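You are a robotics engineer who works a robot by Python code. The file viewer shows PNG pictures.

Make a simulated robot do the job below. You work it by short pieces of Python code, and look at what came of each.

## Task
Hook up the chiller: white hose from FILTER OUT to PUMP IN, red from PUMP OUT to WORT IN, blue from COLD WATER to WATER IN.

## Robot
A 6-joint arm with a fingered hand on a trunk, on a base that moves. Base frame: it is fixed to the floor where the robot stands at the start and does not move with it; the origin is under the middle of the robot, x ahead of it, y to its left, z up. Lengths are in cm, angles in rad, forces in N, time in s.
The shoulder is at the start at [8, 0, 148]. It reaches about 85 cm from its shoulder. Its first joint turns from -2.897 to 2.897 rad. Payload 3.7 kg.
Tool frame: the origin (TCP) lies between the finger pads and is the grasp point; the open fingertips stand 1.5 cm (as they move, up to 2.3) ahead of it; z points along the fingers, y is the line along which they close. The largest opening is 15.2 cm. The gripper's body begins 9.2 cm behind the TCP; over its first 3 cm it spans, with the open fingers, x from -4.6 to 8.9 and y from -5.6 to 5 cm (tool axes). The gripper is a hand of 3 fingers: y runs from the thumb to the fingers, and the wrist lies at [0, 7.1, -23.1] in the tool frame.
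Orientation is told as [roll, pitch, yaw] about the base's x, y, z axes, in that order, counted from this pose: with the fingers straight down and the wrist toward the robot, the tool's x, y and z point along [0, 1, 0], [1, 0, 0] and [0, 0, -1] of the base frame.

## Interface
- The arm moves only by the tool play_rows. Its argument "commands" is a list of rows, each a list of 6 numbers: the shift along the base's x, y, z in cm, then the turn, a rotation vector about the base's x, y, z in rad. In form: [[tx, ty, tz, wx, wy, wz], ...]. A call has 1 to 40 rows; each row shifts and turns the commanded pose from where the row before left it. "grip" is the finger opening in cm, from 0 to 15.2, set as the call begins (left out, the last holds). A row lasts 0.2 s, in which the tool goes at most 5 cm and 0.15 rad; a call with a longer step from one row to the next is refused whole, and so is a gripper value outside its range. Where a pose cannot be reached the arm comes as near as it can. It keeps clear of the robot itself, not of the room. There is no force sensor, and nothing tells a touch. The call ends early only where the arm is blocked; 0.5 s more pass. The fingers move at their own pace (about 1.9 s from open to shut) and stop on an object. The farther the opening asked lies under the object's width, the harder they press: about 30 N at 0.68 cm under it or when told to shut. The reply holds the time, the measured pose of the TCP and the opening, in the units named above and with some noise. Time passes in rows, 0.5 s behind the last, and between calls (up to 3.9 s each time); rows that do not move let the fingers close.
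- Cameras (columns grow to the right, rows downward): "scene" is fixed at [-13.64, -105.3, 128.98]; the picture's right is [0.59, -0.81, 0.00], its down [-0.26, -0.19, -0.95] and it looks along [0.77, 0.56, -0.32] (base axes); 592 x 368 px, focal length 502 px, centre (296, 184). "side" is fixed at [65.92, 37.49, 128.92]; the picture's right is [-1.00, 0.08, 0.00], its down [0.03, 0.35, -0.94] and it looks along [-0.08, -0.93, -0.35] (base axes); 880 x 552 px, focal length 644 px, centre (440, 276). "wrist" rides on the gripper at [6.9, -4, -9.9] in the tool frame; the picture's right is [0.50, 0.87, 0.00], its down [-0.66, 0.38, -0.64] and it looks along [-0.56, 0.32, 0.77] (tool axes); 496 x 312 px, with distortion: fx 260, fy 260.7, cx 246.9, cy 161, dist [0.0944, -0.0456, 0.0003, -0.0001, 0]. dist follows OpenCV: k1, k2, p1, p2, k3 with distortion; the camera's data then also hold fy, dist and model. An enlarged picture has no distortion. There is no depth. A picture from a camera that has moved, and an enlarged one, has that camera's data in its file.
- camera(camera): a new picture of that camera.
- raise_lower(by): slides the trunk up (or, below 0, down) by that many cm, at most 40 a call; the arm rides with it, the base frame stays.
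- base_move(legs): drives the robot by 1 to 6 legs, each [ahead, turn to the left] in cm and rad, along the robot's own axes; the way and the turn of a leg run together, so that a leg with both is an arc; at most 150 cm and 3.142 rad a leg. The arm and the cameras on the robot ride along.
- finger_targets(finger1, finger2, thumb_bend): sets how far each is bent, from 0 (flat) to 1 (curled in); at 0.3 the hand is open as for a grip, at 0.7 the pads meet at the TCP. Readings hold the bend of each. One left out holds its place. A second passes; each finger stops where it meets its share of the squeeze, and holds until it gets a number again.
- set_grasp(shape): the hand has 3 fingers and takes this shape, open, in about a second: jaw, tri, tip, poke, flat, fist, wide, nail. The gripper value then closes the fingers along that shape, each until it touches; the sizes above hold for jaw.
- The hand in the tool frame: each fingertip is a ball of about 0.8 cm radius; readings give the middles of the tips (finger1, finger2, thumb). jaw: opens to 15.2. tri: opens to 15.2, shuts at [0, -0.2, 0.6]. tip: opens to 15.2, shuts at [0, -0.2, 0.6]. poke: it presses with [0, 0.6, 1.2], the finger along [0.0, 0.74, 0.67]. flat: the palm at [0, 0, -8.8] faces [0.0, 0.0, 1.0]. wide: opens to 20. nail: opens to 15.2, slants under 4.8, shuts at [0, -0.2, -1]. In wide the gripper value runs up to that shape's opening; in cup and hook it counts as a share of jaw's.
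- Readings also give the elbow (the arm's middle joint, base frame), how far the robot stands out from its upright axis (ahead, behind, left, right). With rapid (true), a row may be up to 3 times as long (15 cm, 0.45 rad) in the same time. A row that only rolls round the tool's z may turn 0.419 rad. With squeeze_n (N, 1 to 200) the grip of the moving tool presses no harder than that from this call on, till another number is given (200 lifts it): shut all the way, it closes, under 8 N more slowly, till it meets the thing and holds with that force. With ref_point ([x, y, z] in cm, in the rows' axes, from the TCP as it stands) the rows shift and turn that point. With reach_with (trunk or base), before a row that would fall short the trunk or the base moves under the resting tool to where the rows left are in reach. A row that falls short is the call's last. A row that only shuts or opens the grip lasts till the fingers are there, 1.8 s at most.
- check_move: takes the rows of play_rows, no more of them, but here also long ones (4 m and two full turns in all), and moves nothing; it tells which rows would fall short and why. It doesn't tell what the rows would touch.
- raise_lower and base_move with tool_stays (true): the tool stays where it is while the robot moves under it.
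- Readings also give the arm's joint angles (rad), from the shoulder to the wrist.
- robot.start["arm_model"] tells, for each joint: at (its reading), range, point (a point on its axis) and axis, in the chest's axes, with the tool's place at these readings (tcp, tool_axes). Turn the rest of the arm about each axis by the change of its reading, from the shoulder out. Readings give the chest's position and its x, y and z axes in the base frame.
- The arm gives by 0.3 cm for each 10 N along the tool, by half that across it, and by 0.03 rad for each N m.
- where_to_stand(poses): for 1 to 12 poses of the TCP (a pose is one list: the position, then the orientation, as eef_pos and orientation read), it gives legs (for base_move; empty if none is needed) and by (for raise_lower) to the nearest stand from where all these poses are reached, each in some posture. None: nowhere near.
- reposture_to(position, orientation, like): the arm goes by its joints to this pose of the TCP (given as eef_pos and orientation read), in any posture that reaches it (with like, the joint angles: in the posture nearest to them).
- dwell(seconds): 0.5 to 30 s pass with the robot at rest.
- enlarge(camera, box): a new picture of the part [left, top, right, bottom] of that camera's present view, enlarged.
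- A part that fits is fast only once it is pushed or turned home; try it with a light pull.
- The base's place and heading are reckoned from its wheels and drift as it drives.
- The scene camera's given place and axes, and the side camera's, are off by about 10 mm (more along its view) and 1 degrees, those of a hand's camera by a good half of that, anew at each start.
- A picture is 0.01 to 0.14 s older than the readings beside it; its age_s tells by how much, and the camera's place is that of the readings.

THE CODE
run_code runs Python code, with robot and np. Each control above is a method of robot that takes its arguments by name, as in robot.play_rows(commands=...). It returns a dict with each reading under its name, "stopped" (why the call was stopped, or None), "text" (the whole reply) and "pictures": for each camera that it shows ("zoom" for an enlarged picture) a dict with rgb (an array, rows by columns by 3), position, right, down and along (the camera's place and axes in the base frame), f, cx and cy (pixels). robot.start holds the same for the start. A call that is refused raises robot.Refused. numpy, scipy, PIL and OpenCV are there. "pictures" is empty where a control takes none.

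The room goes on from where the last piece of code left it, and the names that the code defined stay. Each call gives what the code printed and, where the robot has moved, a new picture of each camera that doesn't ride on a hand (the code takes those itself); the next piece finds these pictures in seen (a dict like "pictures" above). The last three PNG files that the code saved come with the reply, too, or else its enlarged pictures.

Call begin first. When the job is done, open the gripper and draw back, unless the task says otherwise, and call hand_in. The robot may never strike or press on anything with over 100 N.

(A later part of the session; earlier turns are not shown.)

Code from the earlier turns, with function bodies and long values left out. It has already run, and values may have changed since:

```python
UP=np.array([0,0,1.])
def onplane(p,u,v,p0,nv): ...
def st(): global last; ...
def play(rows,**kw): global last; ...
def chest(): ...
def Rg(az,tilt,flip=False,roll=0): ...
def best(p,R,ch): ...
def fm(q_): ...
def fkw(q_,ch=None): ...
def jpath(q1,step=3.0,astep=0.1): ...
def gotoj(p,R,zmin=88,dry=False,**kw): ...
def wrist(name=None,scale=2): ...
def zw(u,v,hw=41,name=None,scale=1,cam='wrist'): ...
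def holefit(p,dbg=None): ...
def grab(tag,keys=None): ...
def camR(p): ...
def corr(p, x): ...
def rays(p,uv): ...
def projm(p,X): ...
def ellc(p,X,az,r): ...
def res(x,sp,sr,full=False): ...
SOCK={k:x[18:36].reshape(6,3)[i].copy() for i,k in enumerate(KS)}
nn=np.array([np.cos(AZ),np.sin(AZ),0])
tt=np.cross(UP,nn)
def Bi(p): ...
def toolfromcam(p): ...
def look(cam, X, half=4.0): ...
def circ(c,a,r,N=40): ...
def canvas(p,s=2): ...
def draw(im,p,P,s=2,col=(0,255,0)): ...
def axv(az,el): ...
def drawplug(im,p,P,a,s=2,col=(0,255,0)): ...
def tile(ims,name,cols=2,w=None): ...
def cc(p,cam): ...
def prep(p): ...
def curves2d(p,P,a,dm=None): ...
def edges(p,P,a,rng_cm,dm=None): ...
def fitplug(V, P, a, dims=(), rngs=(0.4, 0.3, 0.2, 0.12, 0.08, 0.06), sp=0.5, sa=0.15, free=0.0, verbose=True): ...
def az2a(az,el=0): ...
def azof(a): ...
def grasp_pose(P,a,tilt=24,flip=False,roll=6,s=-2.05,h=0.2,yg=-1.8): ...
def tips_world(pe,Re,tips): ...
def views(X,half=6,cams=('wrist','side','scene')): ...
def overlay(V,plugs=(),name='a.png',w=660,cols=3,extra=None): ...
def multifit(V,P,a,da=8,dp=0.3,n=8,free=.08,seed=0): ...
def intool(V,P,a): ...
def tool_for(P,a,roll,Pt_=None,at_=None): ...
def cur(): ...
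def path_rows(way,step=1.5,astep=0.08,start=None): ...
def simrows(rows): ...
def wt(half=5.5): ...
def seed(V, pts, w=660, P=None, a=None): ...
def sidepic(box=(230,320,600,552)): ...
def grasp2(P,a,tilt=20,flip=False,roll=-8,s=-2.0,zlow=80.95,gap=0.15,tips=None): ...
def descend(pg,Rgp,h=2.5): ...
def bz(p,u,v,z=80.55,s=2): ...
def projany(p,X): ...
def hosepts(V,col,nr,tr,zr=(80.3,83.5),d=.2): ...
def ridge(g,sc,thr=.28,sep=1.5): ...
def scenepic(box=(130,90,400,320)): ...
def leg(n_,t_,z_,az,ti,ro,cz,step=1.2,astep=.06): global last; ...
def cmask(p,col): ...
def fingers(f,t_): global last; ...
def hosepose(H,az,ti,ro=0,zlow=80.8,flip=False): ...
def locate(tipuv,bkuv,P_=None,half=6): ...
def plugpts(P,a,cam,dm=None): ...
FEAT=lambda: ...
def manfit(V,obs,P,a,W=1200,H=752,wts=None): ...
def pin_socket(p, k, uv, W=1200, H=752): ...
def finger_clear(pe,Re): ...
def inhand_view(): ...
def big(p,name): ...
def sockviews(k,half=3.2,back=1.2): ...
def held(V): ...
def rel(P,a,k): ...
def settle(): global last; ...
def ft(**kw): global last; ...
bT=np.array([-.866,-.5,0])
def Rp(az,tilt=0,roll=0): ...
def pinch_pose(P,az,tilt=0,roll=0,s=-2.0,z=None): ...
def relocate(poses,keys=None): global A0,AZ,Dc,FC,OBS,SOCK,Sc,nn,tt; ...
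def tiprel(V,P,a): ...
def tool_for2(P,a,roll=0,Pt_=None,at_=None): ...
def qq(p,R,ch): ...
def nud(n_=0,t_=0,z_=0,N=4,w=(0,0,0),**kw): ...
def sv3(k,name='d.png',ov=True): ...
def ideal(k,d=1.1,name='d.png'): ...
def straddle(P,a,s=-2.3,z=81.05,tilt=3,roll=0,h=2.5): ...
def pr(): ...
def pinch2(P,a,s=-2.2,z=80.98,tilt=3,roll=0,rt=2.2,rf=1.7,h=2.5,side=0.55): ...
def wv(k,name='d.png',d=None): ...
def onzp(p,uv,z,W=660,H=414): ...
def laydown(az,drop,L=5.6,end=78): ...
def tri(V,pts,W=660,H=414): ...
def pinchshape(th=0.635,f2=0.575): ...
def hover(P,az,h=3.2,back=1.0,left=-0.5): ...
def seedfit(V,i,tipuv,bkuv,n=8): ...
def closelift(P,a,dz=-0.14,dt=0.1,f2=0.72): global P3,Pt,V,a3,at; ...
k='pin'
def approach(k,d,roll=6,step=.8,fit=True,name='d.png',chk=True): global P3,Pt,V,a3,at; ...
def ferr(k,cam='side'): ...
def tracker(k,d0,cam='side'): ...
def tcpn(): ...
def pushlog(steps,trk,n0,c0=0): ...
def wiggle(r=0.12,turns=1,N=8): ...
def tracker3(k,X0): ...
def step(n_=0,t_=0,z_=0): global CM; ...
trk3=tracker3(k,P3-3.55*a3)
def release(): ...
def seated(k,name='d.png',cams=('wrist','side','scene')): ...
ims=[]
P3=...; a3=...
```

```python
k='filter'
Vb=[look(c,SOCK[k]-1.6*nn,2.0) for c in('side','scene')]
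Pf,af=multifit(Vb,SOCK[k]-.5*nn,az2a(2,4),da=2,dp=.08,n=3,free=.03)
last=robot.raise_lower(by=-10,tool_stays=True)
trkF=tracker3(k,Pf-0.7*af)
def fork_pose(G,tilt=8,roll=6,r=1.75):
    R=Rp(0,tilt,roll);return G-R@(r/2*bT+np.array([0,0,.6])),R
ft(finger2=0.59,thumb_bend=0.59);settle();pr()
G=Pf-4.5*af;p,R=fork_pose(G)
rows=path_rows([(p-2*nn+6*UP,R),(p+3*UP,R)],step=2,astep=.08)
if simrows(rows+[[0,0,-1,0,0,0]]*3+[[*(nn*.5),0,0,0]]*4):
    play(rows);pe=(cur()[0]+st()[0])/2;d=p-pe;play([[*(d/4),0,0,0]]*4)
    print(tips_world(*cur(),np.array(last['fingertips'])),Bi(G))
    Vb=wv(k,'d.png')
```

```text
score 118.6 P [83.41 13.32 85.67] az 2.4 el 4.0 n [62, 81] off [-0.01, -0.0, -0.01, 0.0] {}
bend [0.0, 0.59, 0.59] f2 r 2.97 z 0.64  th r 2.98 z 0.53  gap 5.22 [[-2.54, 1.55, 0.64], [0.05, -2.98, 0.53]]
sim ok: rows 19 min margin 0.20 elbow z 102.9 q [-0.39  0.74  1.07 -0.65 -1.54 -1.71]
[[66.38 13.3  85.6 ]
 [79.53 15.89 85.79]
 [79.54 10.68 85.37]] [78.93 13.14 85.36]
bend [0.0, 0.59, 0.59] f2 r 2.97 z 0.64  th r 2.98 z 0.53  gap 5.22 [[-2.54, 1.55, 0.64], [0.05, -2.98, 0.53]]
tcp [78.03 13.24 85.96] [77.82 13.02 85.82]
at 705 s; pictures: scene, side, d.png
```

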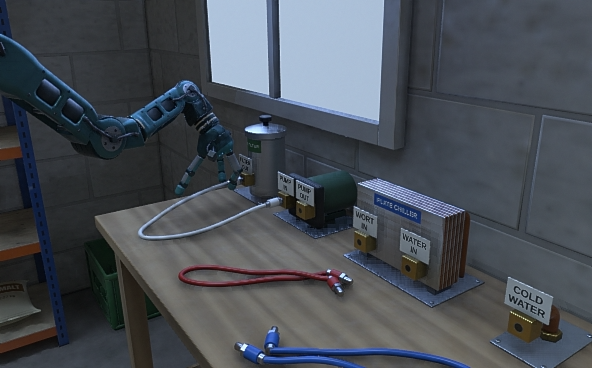

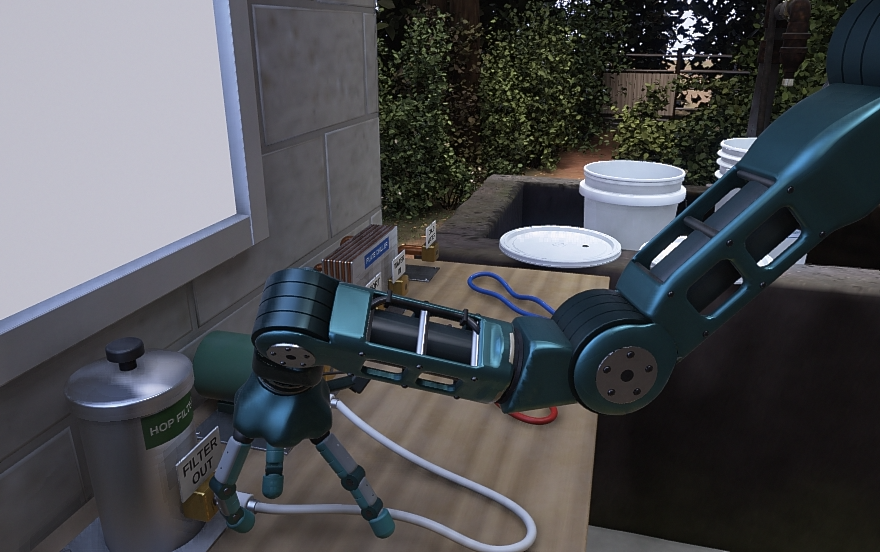

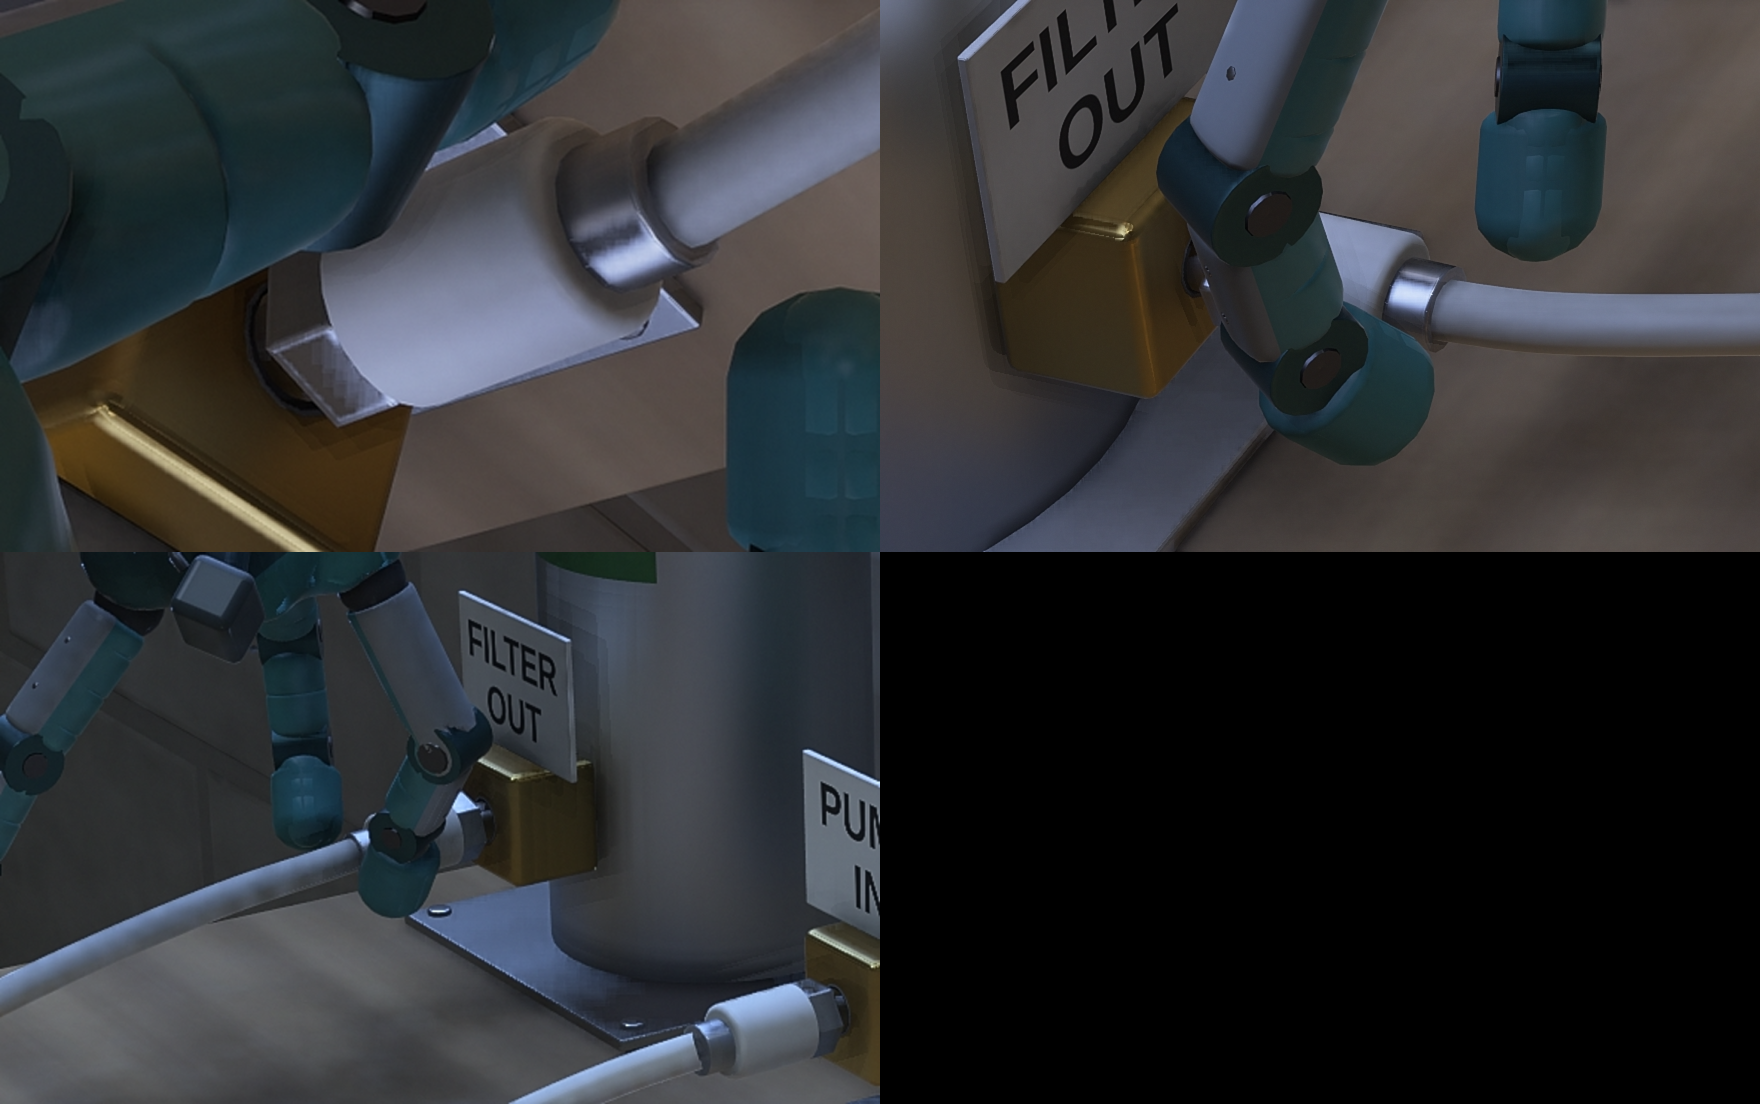

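```python
print(k, Bi(G), Bi(st()[0]), last['bend'])
```

```text
filter [78.93 13.14 85.36] [77.82 13.02 85.82] [0.0, 0.59, 0.59]
at 705 s; pictures: none, as the robot has not moved
```

```python
print(trkF())
ft(finger2=0.655,thumb_bend=0.645);settle();pr();print(tips_world(*cur(),np.array(last['fingertips'])))
print(trkF())
Vb=[look('wrist',SOCK[k]-3.5*nn,5),look('side',SOCK[k]-3.5*nn,4),look('scene',SOCK[k]-3.5*nn,4)]
overlay(Vb,[],'d.png',w=880,cols=2)
```

```text
(array([ 0.06,  0.27, -0.66]), 0.68, [0.42, 0.66])
bend [0.0, 0.65, 0.64] f2 r 1.75 z 0.59  th r 1.94 z 0.60  gap 3.22 [[-1.49, 0.91, 0.59], [0.0, -1.94, 0.6]]
[[66.37 13.28 85.6 ]
 [78.94 14.8  85.65]
 [79.07 11.6  85.33]]
(array([ 0.08,  0.37, -0.23]), 0.12, [0.54, 0.99])
at 707 s; pictures: scene, side, d.png
```

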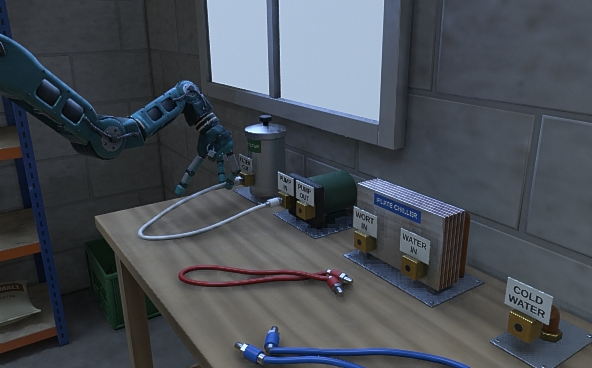

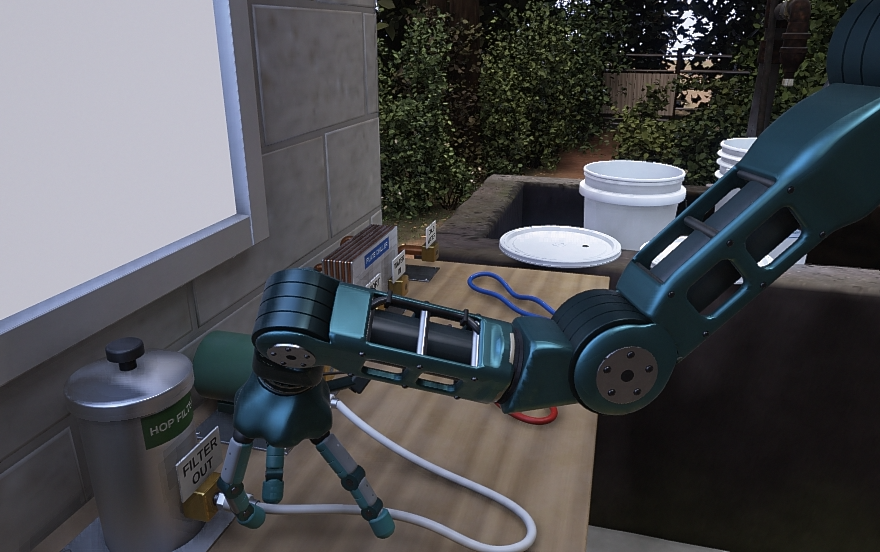

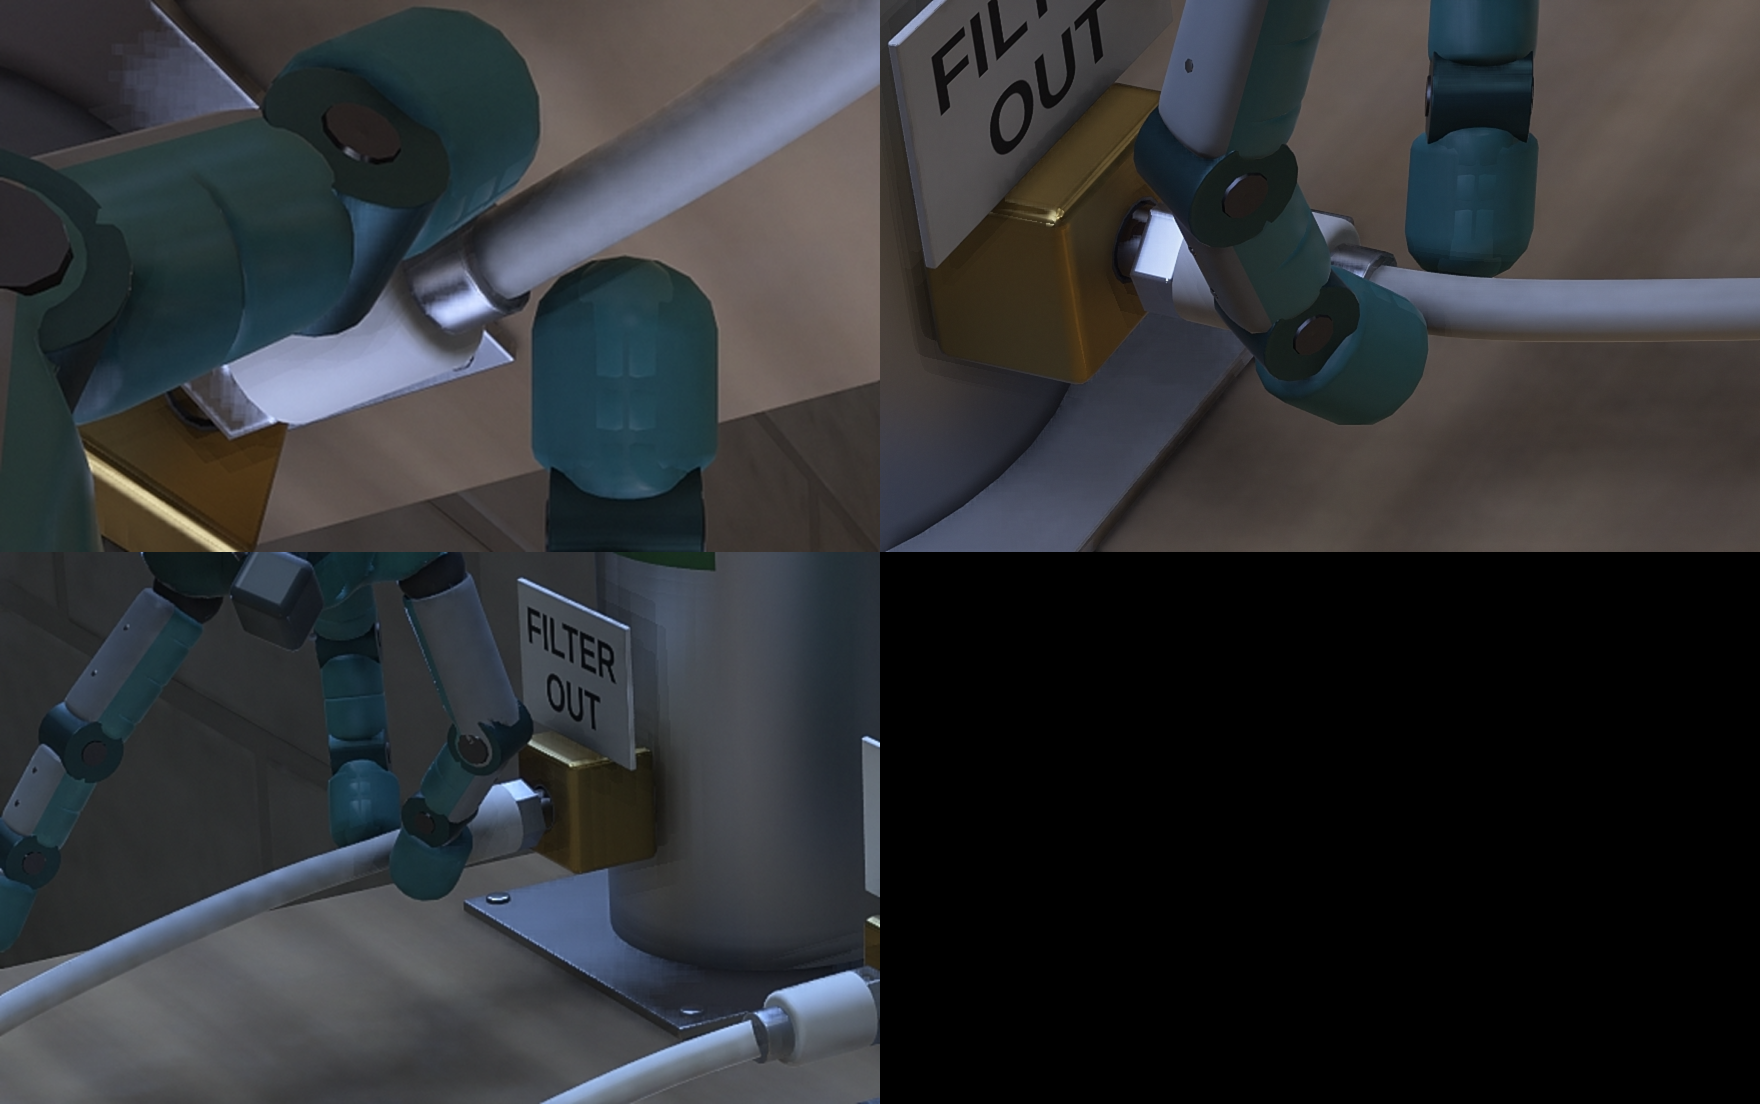

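```python
ft(finger2=0.66,thumb_bend=0.655);settle();pr();print(tips_world(*cur(),np.array(last['fingertips'])))
nud(0,0.05,0.12,2)
trkN=tracker(k,0.54)
print(trkN())
n0=tcpn();c=pushlog([.25]*7,trkN,n0)
Vb=[look('wrist',SOCK[k]-2.5*nn,5),look('side',SOCK[k]-2.5*nn,3),look('scene',SOCK[k]-2.5*nn,3)]
overlay(Vb,[],'d.png',w=880,cols=2)
```

```text
bend [0.0, 0.66, 0.65] f2 r 1.62 z 0.67  th r 1.70 z 0.60  gap 2.87 [[-1.43, 0.76, 0.67], [0.04, -1.7, 0.6]]
[[66.37 13.28 85.6 ]
 [78.97 14.65 85.56]
 [78.92 11.79 85.33]]
(np.float64(0.54), np.float64(0.0), 0.9993118643760681)
cmd 0.25 hand 0.21 lag 0.04 | gap 0.21 side 0.01 (0.68) | f2 [-1.43, 0.76, 0.67] th [0.04, -1.7, 0.6]
cmd 0.50 hand 0.55 lag -0.05 | gap -0.09 side 0.02 (0.72) | f2 [-1.43, 0.76, 0.67] th [0.04, -1.7, 0.6]
cmd 0.75 hand 0.71 lag 0.04 | gap 0.46 side 0.24 (0.82) | f2 [-1.43, 0.76, 0.67] th [0.04, -1.7, 0.6]
cmd 1.00 hand 1.00 lag -0.00 | gap -0.45 side 0.09 (0.79) | f2 [-1.44, 0.79, 0.75] th [0.04, -1.7, 0.6]
cmd 1.25 hand 1.16 lag 0.09 | gap -0.65 side 0.04 (0.77) | f2 [-1.4, 0.77, 0.82] th [0.04, -1.7, 0.6]
cmd 1.50 hand 1.36 lag 0.14 | gap -1.08 side 0.02 (0.76) | f2 [-1.5, 0.91, 0.49] th [-0.06, -1.69, 0.61]
cmd 1.75 hand 1.41 lag 0.34 | gap -0.99 side 0.01 (0.78) | f2 [-1.5, 0.91, 0.49] th [0.02, -1.67, 0.7]
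at 714 s; pictures: scene, side, d.png
```

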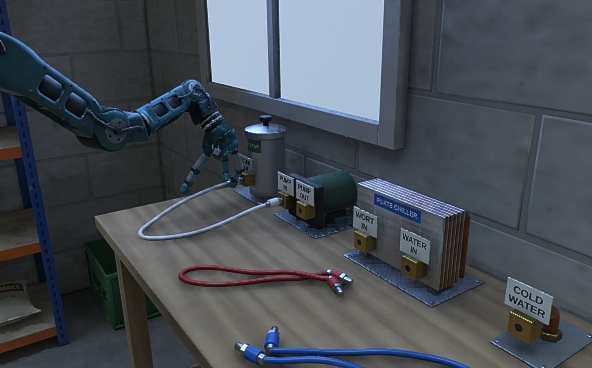

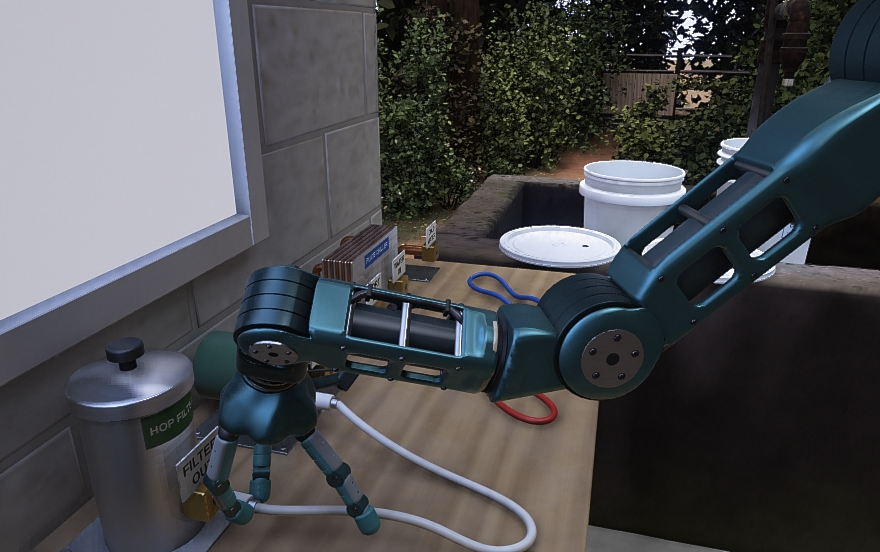

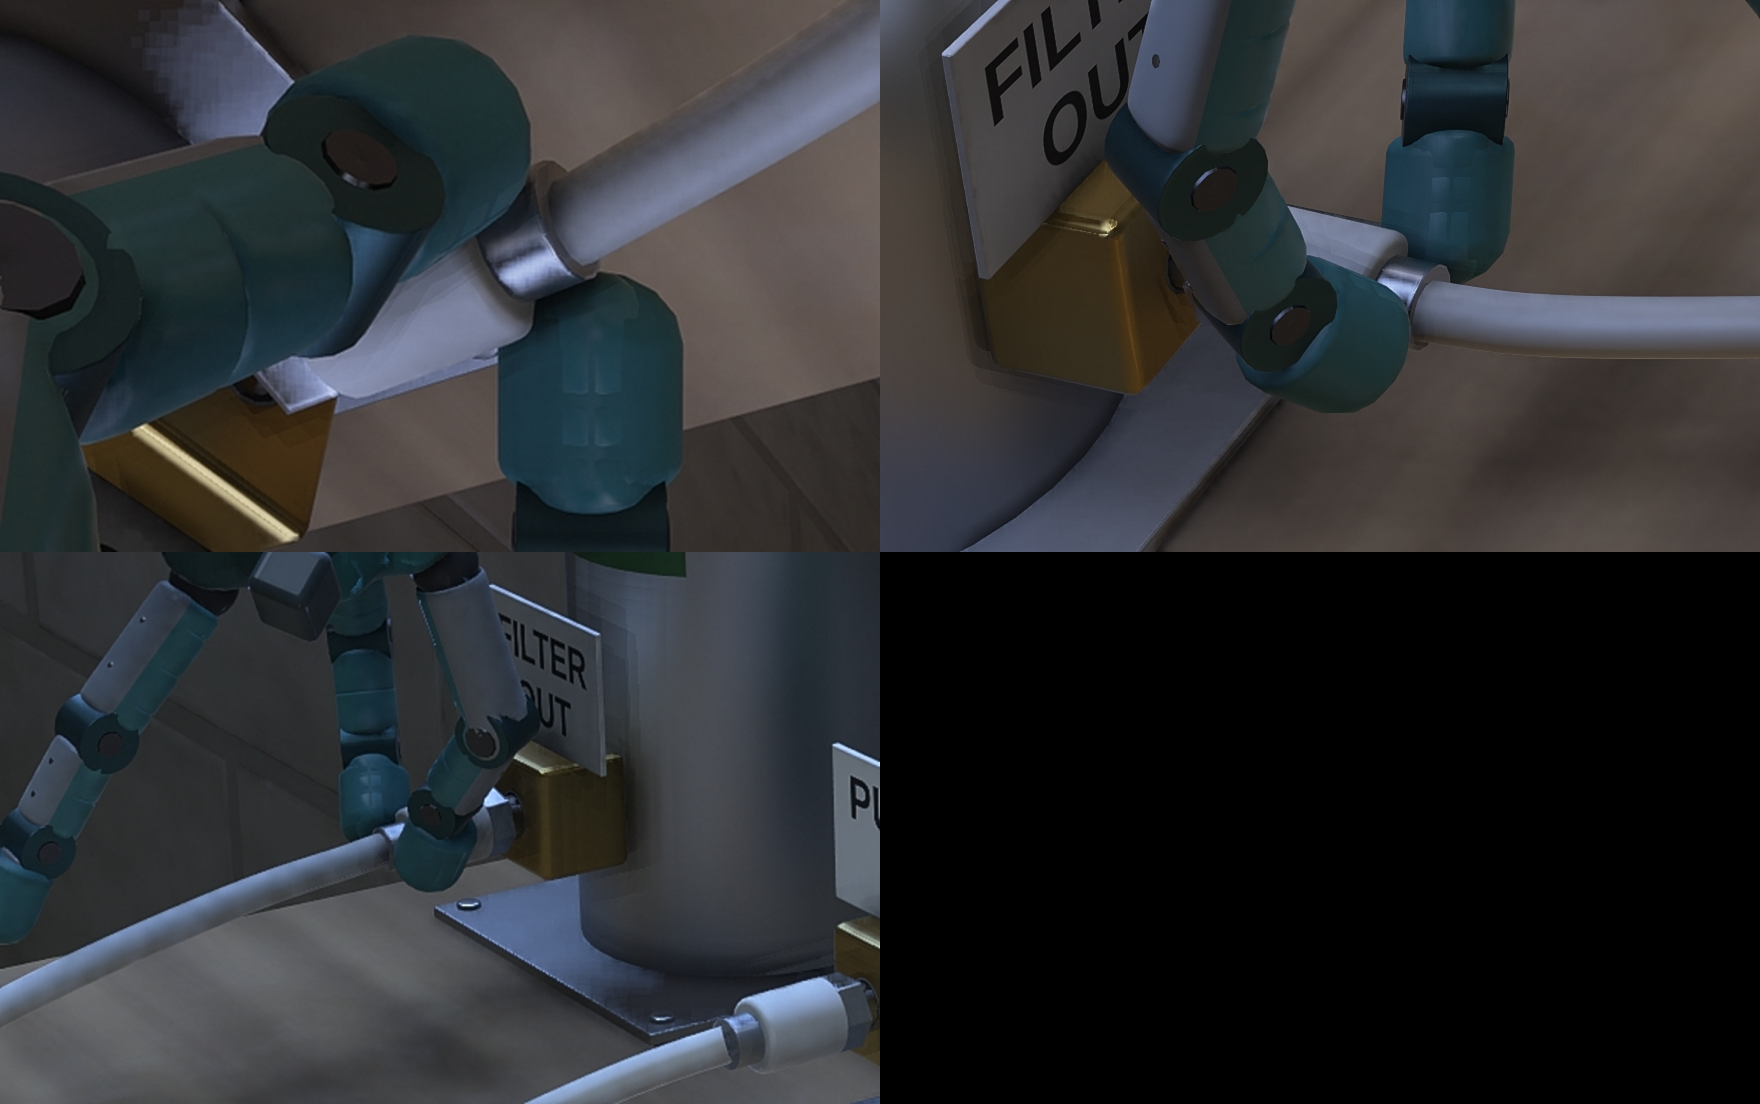

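```python
c=pushlog([.15,.15],trkN,n0,c)
wiggle(0.12);print('lag',c-(tcpn()-n0));pr()
wiggle(0.12);print('lag',c-(tcpn()-n0));pr()
Vb=[look('wrist',SOCK[k]-2.5*nn,5),look('side',SOCK[k]-2.5*nn,3),look('scene',SOCK[k]-2.5*nn,3)]
overlay(Vb,[],'a.png',w=880,cols=2)
nud(-1.2,0,0,6);ft(finger2=0.59,thumb_bend=0.59);nud(-2,0,0.5,3);nud(-2,0,6,5)
print(trkF())
Vb=seated('filter')
```

```text
cmd 1.90 hand 1.59 lag 0.31 | gap 0.43 side 0.36 (0.76) | f2 [-1.87, 1.02, 0.65] th [0.01, -1.62, 0.66]
cmd 2.05 hand 1.89 lag 0.16 | gap 0.44 side 0.34 (0.74) | f2 [-1.39, 0.8, 0.67] th [0.08, -2.22, 0.61]
lag -0.13122387976383454
bend [0.0, 0.65, 0.64] f2 r 1.60 z 0.67  th r 1.92 z 0.53  gap 3.07 [[-1.39, 0.8, 0.67], [0.02, -1.92, 0.53]]
lag -0.1038186580628464
bend [0.0, 0.65, 0.64] f2 r 1.60 z 0.67  th r 1.92 z 0.53  gap 3.07 [[-1.39, 0.8, 0.67], [0.02, -1.92, 0.53]]
(array([-0.05,  0.1 , -0.  ]), 0.01, [0.98, 0.99])
score 102.5 P [83.42 13.45 85.65] az -0.2 el 4.2 n [30, 45, 79] off [0.06, 0.1, 0.05, -0.05, 0.04, 0.06] {}
nut [-0.53  0.13 -0.02] tip [1.07 0.12 0.1 ] az -0.2 el 4.2
at 726 s; pictures: scene, side, a.png, d.png
```

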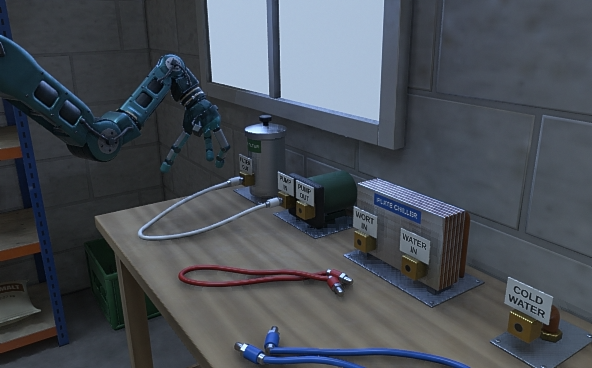

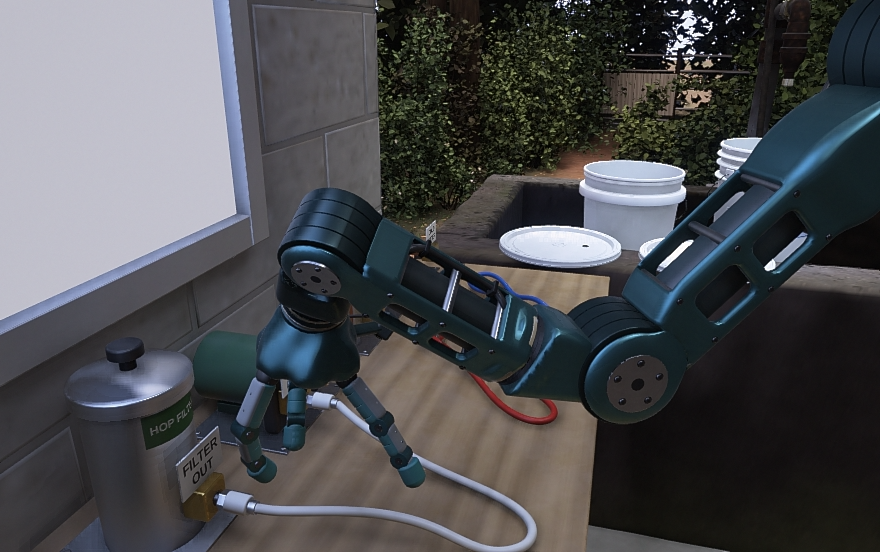

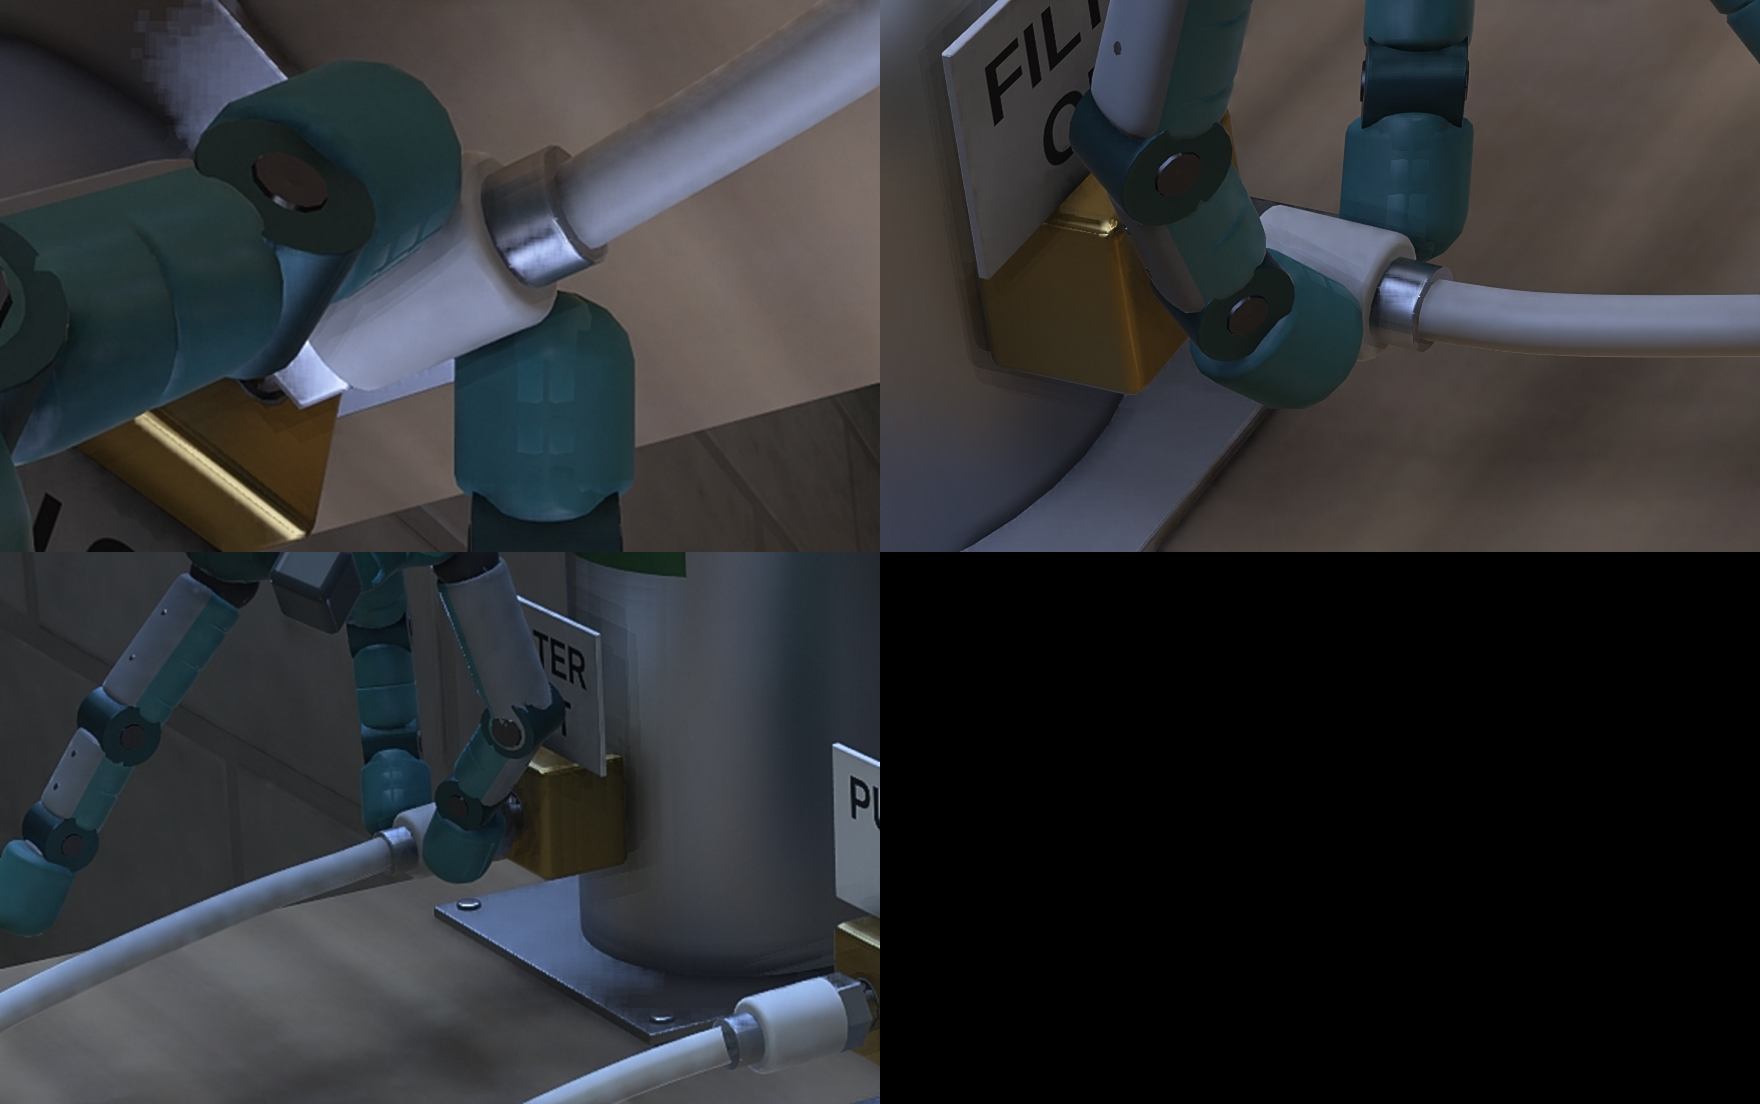

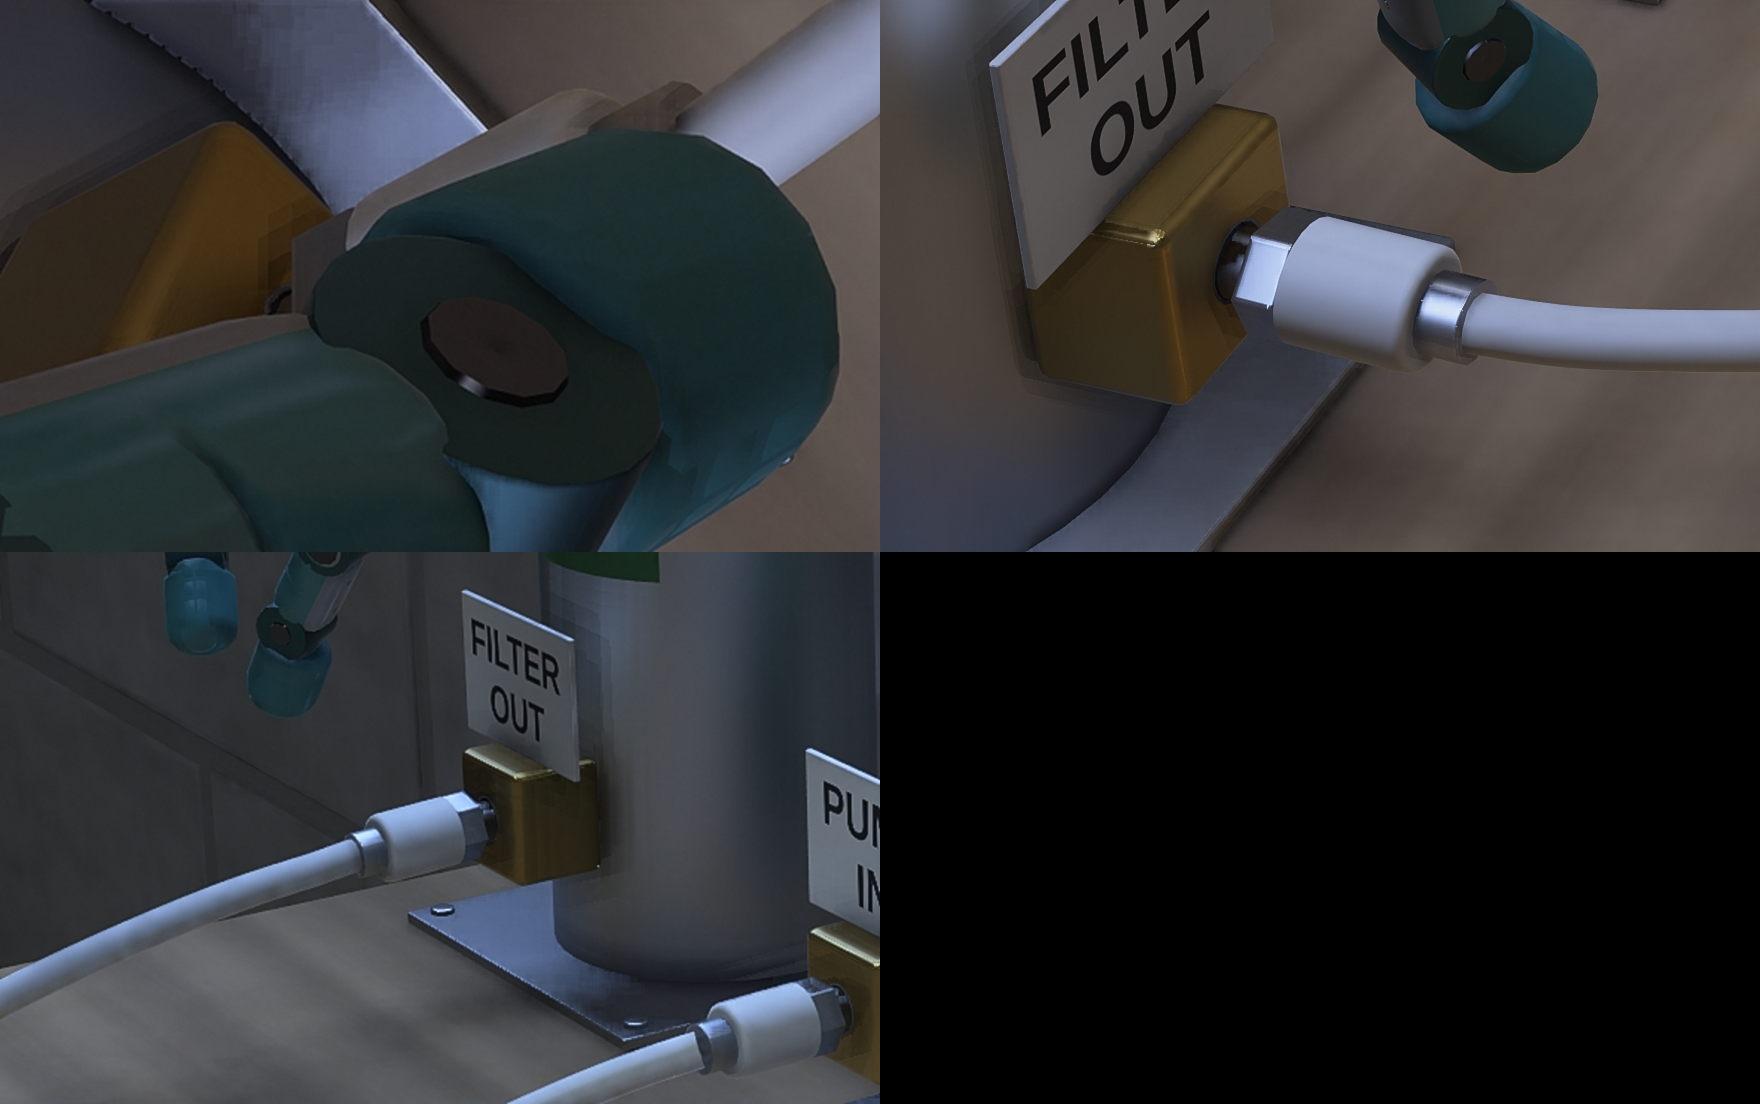

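```python
Xf=P3-3.6*a3;print(Bi(Xf))
trkF=tracker3(k,Xf)
trkS=tracker3(k,P3-0.5*a3)
G2=G+1.0*nn+0.12*UP+0.15*tt
p,R=fork_pose(G2)
rows=path_rows([(p+3*UP-0.3*nn,R),(p,R)],step=.8,astep=.05)
print(simrows(rows));play(rows,squeeze_n=30)
print(tips_world(*cur(),np.array(last['fingertips'])))
ft(finger2=0.64,thumb_bend=0.64);settle();pr()
ft(finger2=0.70,thumb_bend=0.70);settle();pr();print(tips_world(*cur(),np.array(last['fingertips'])))
Vb=[look('wrist',SOCK[k]-2.5*nn,5),look('side',SOCK[k]-2.5*nn,3),look('scene',SOCK[k]-2.5*nn,3)]
overlay(Vb,[],'a.png',w=880,cols=2);print(trkF())
```

```text
[79.87 -6.66 85.53]
sim ok: rows 11 min margin 0.19 elbow z 103.9 q [-0.39  0.7   1.15 -0.65 -1.58 -1.73]
True
[[67.3  13.2  85.64]
 [80.52 15.78 85.89]
 [80.32 10.76 85.3 ]]
bend [0.0, 0.64, 0.63] f2 r 1.99 z 0.59  th r 1.98 z 0.56  gap 3.48 [[-1.72, 1.0, 0.59], [0.08, -1.98, 0.56]]
bend [0.0, 0.65, 0.69] f2 r 1.52 z 1.12  th r 1.18 z 0.68  gap 2.39 [[-1.31, 0.78, 1.12], [-0.02, -1.18, 0.68]]
[[67.35 13.17 85.97]
 [79.89 14.6  85.44]
 [79.7  12.23 85.6 ]]
Traceback (most recent call last):
  File "code174", line 12, in <module>
    overlay(Vb,[],'a.png',w=880,cols=2);print(trkF())
                                              ~~~~^^
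  File "code163", line 10, in f
    c=cv2.matchTemplate(g[y0:v+r+m,x0:u+r+m],g0,cv2.TM_CCOEFF_NORMED);_,mx,_,(i,j)=cv2.minMaxLoc(c)
cv2.error: OpenCV(4.12.0) /io/opencv/modules/imgproc/src/templmatch.cpp:587: error: (-215:Assertion failed) corr.rows <= img.rows + templ.rows - 1 && corr.cols <= img.cols + templ.cols - 1 in function 'crossCorr'
at 732 s; pictures: scene, side, a.png
```

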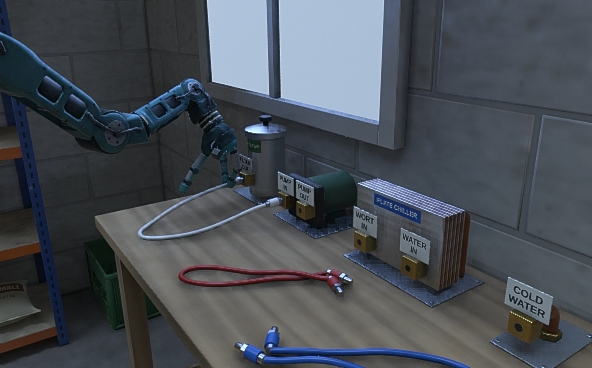

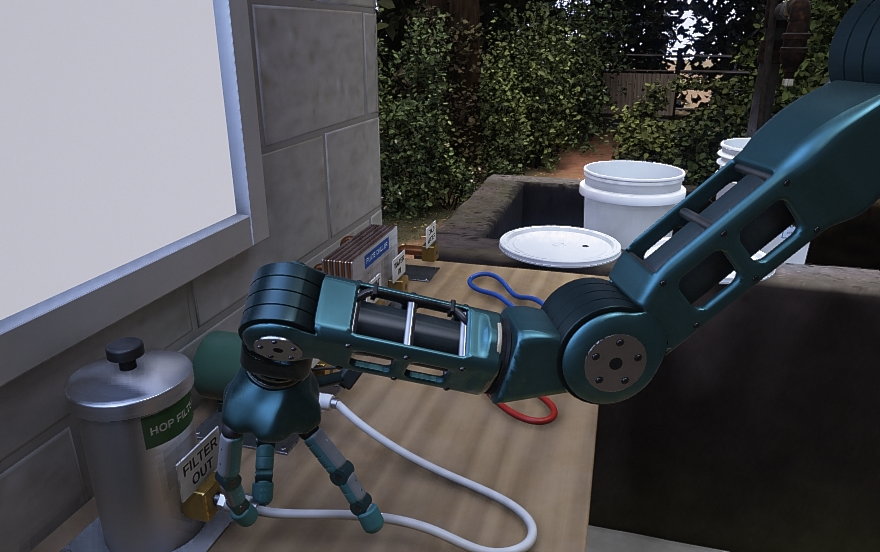

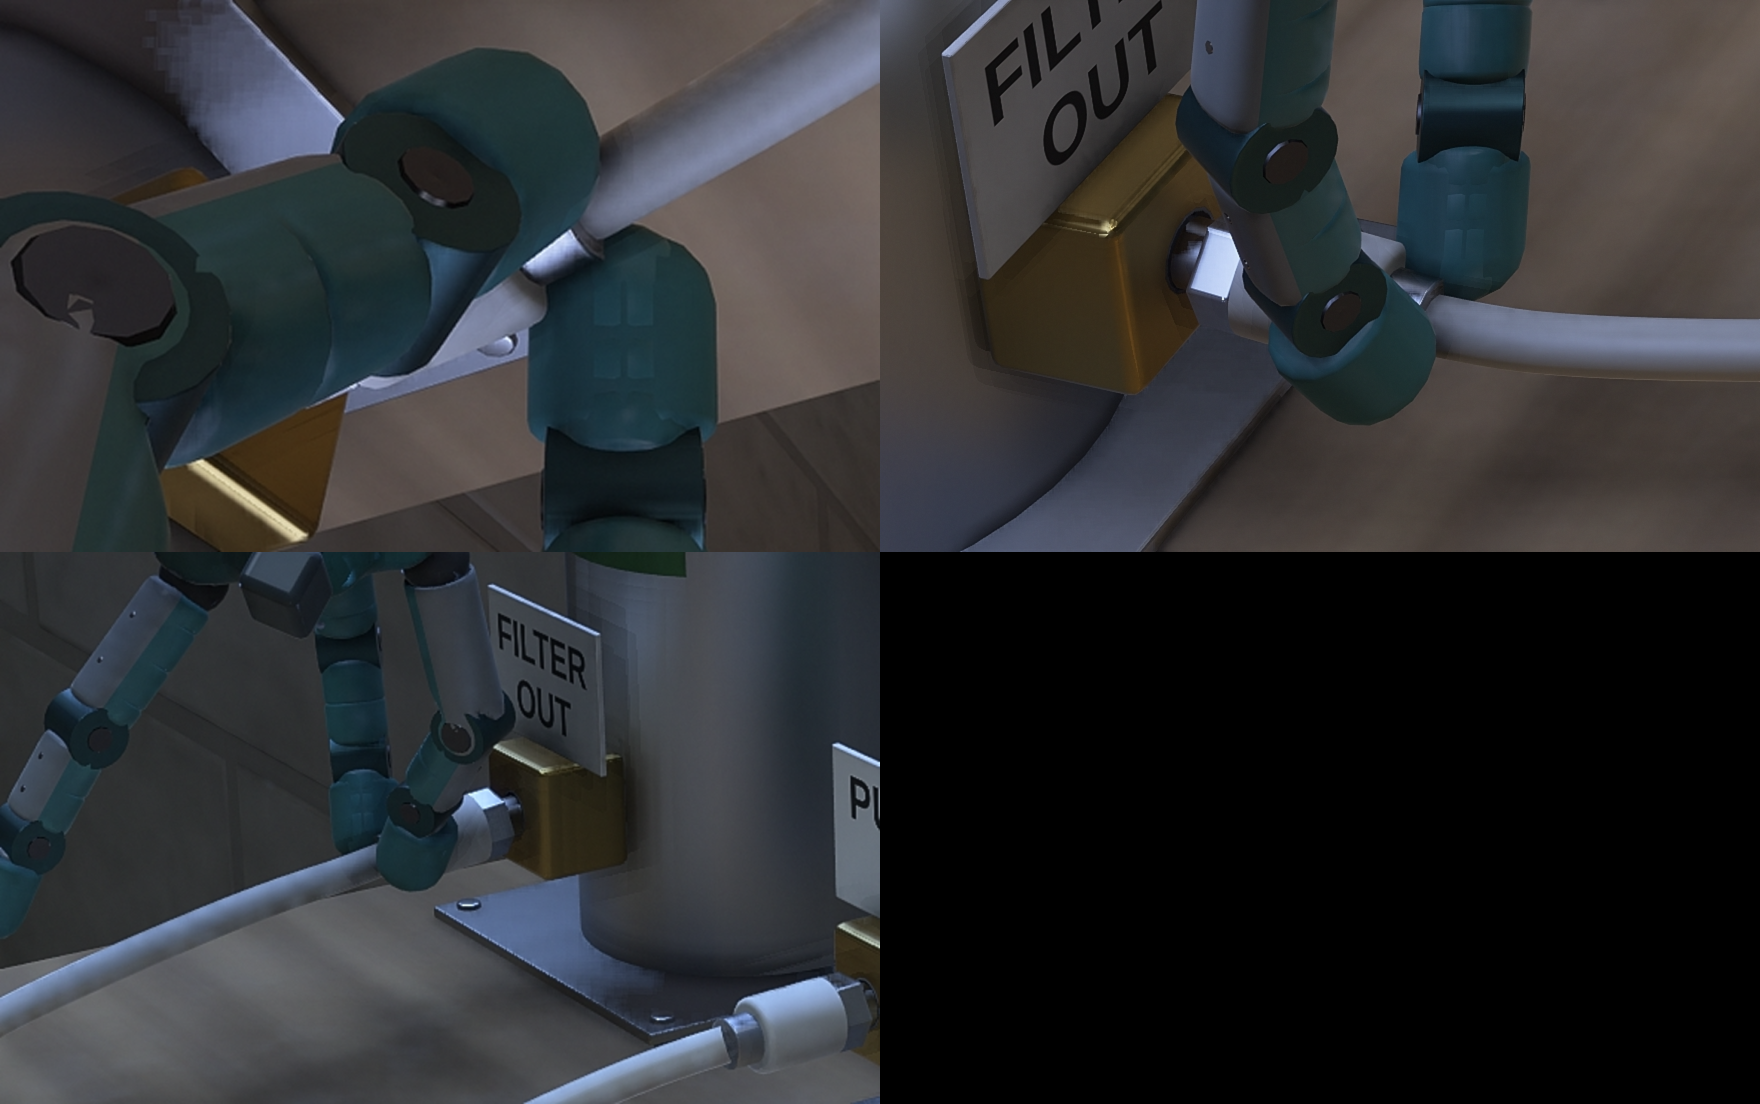

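```python
Vb=[look(c_,SOCK[k]-1.6*nn,2.5) for c_ in ('side','scene')]
P3,a3=multifit(Vb,SOCK[k]-.55*nn,nn,da=4,dp=.1,n=8);rel(P3,a3,k)
overlay(Vb,[(P3,a3)],'a.png',w=880,cols=2)
overlay(Vb,[],'b.png',w=880,cols=2)
```

```text
score 61.0 P [83.42 13.33 85.63] az -0.1 el 7.5 n [28, 46] off [-0.03, -0.02, -0.03, 0.03] {}
nut [-0.53  0.01 -0.04] tip [1.05 0.   0.17] az -0.1 el 7.5
at 732 s; pictures: a.png, b.png
```

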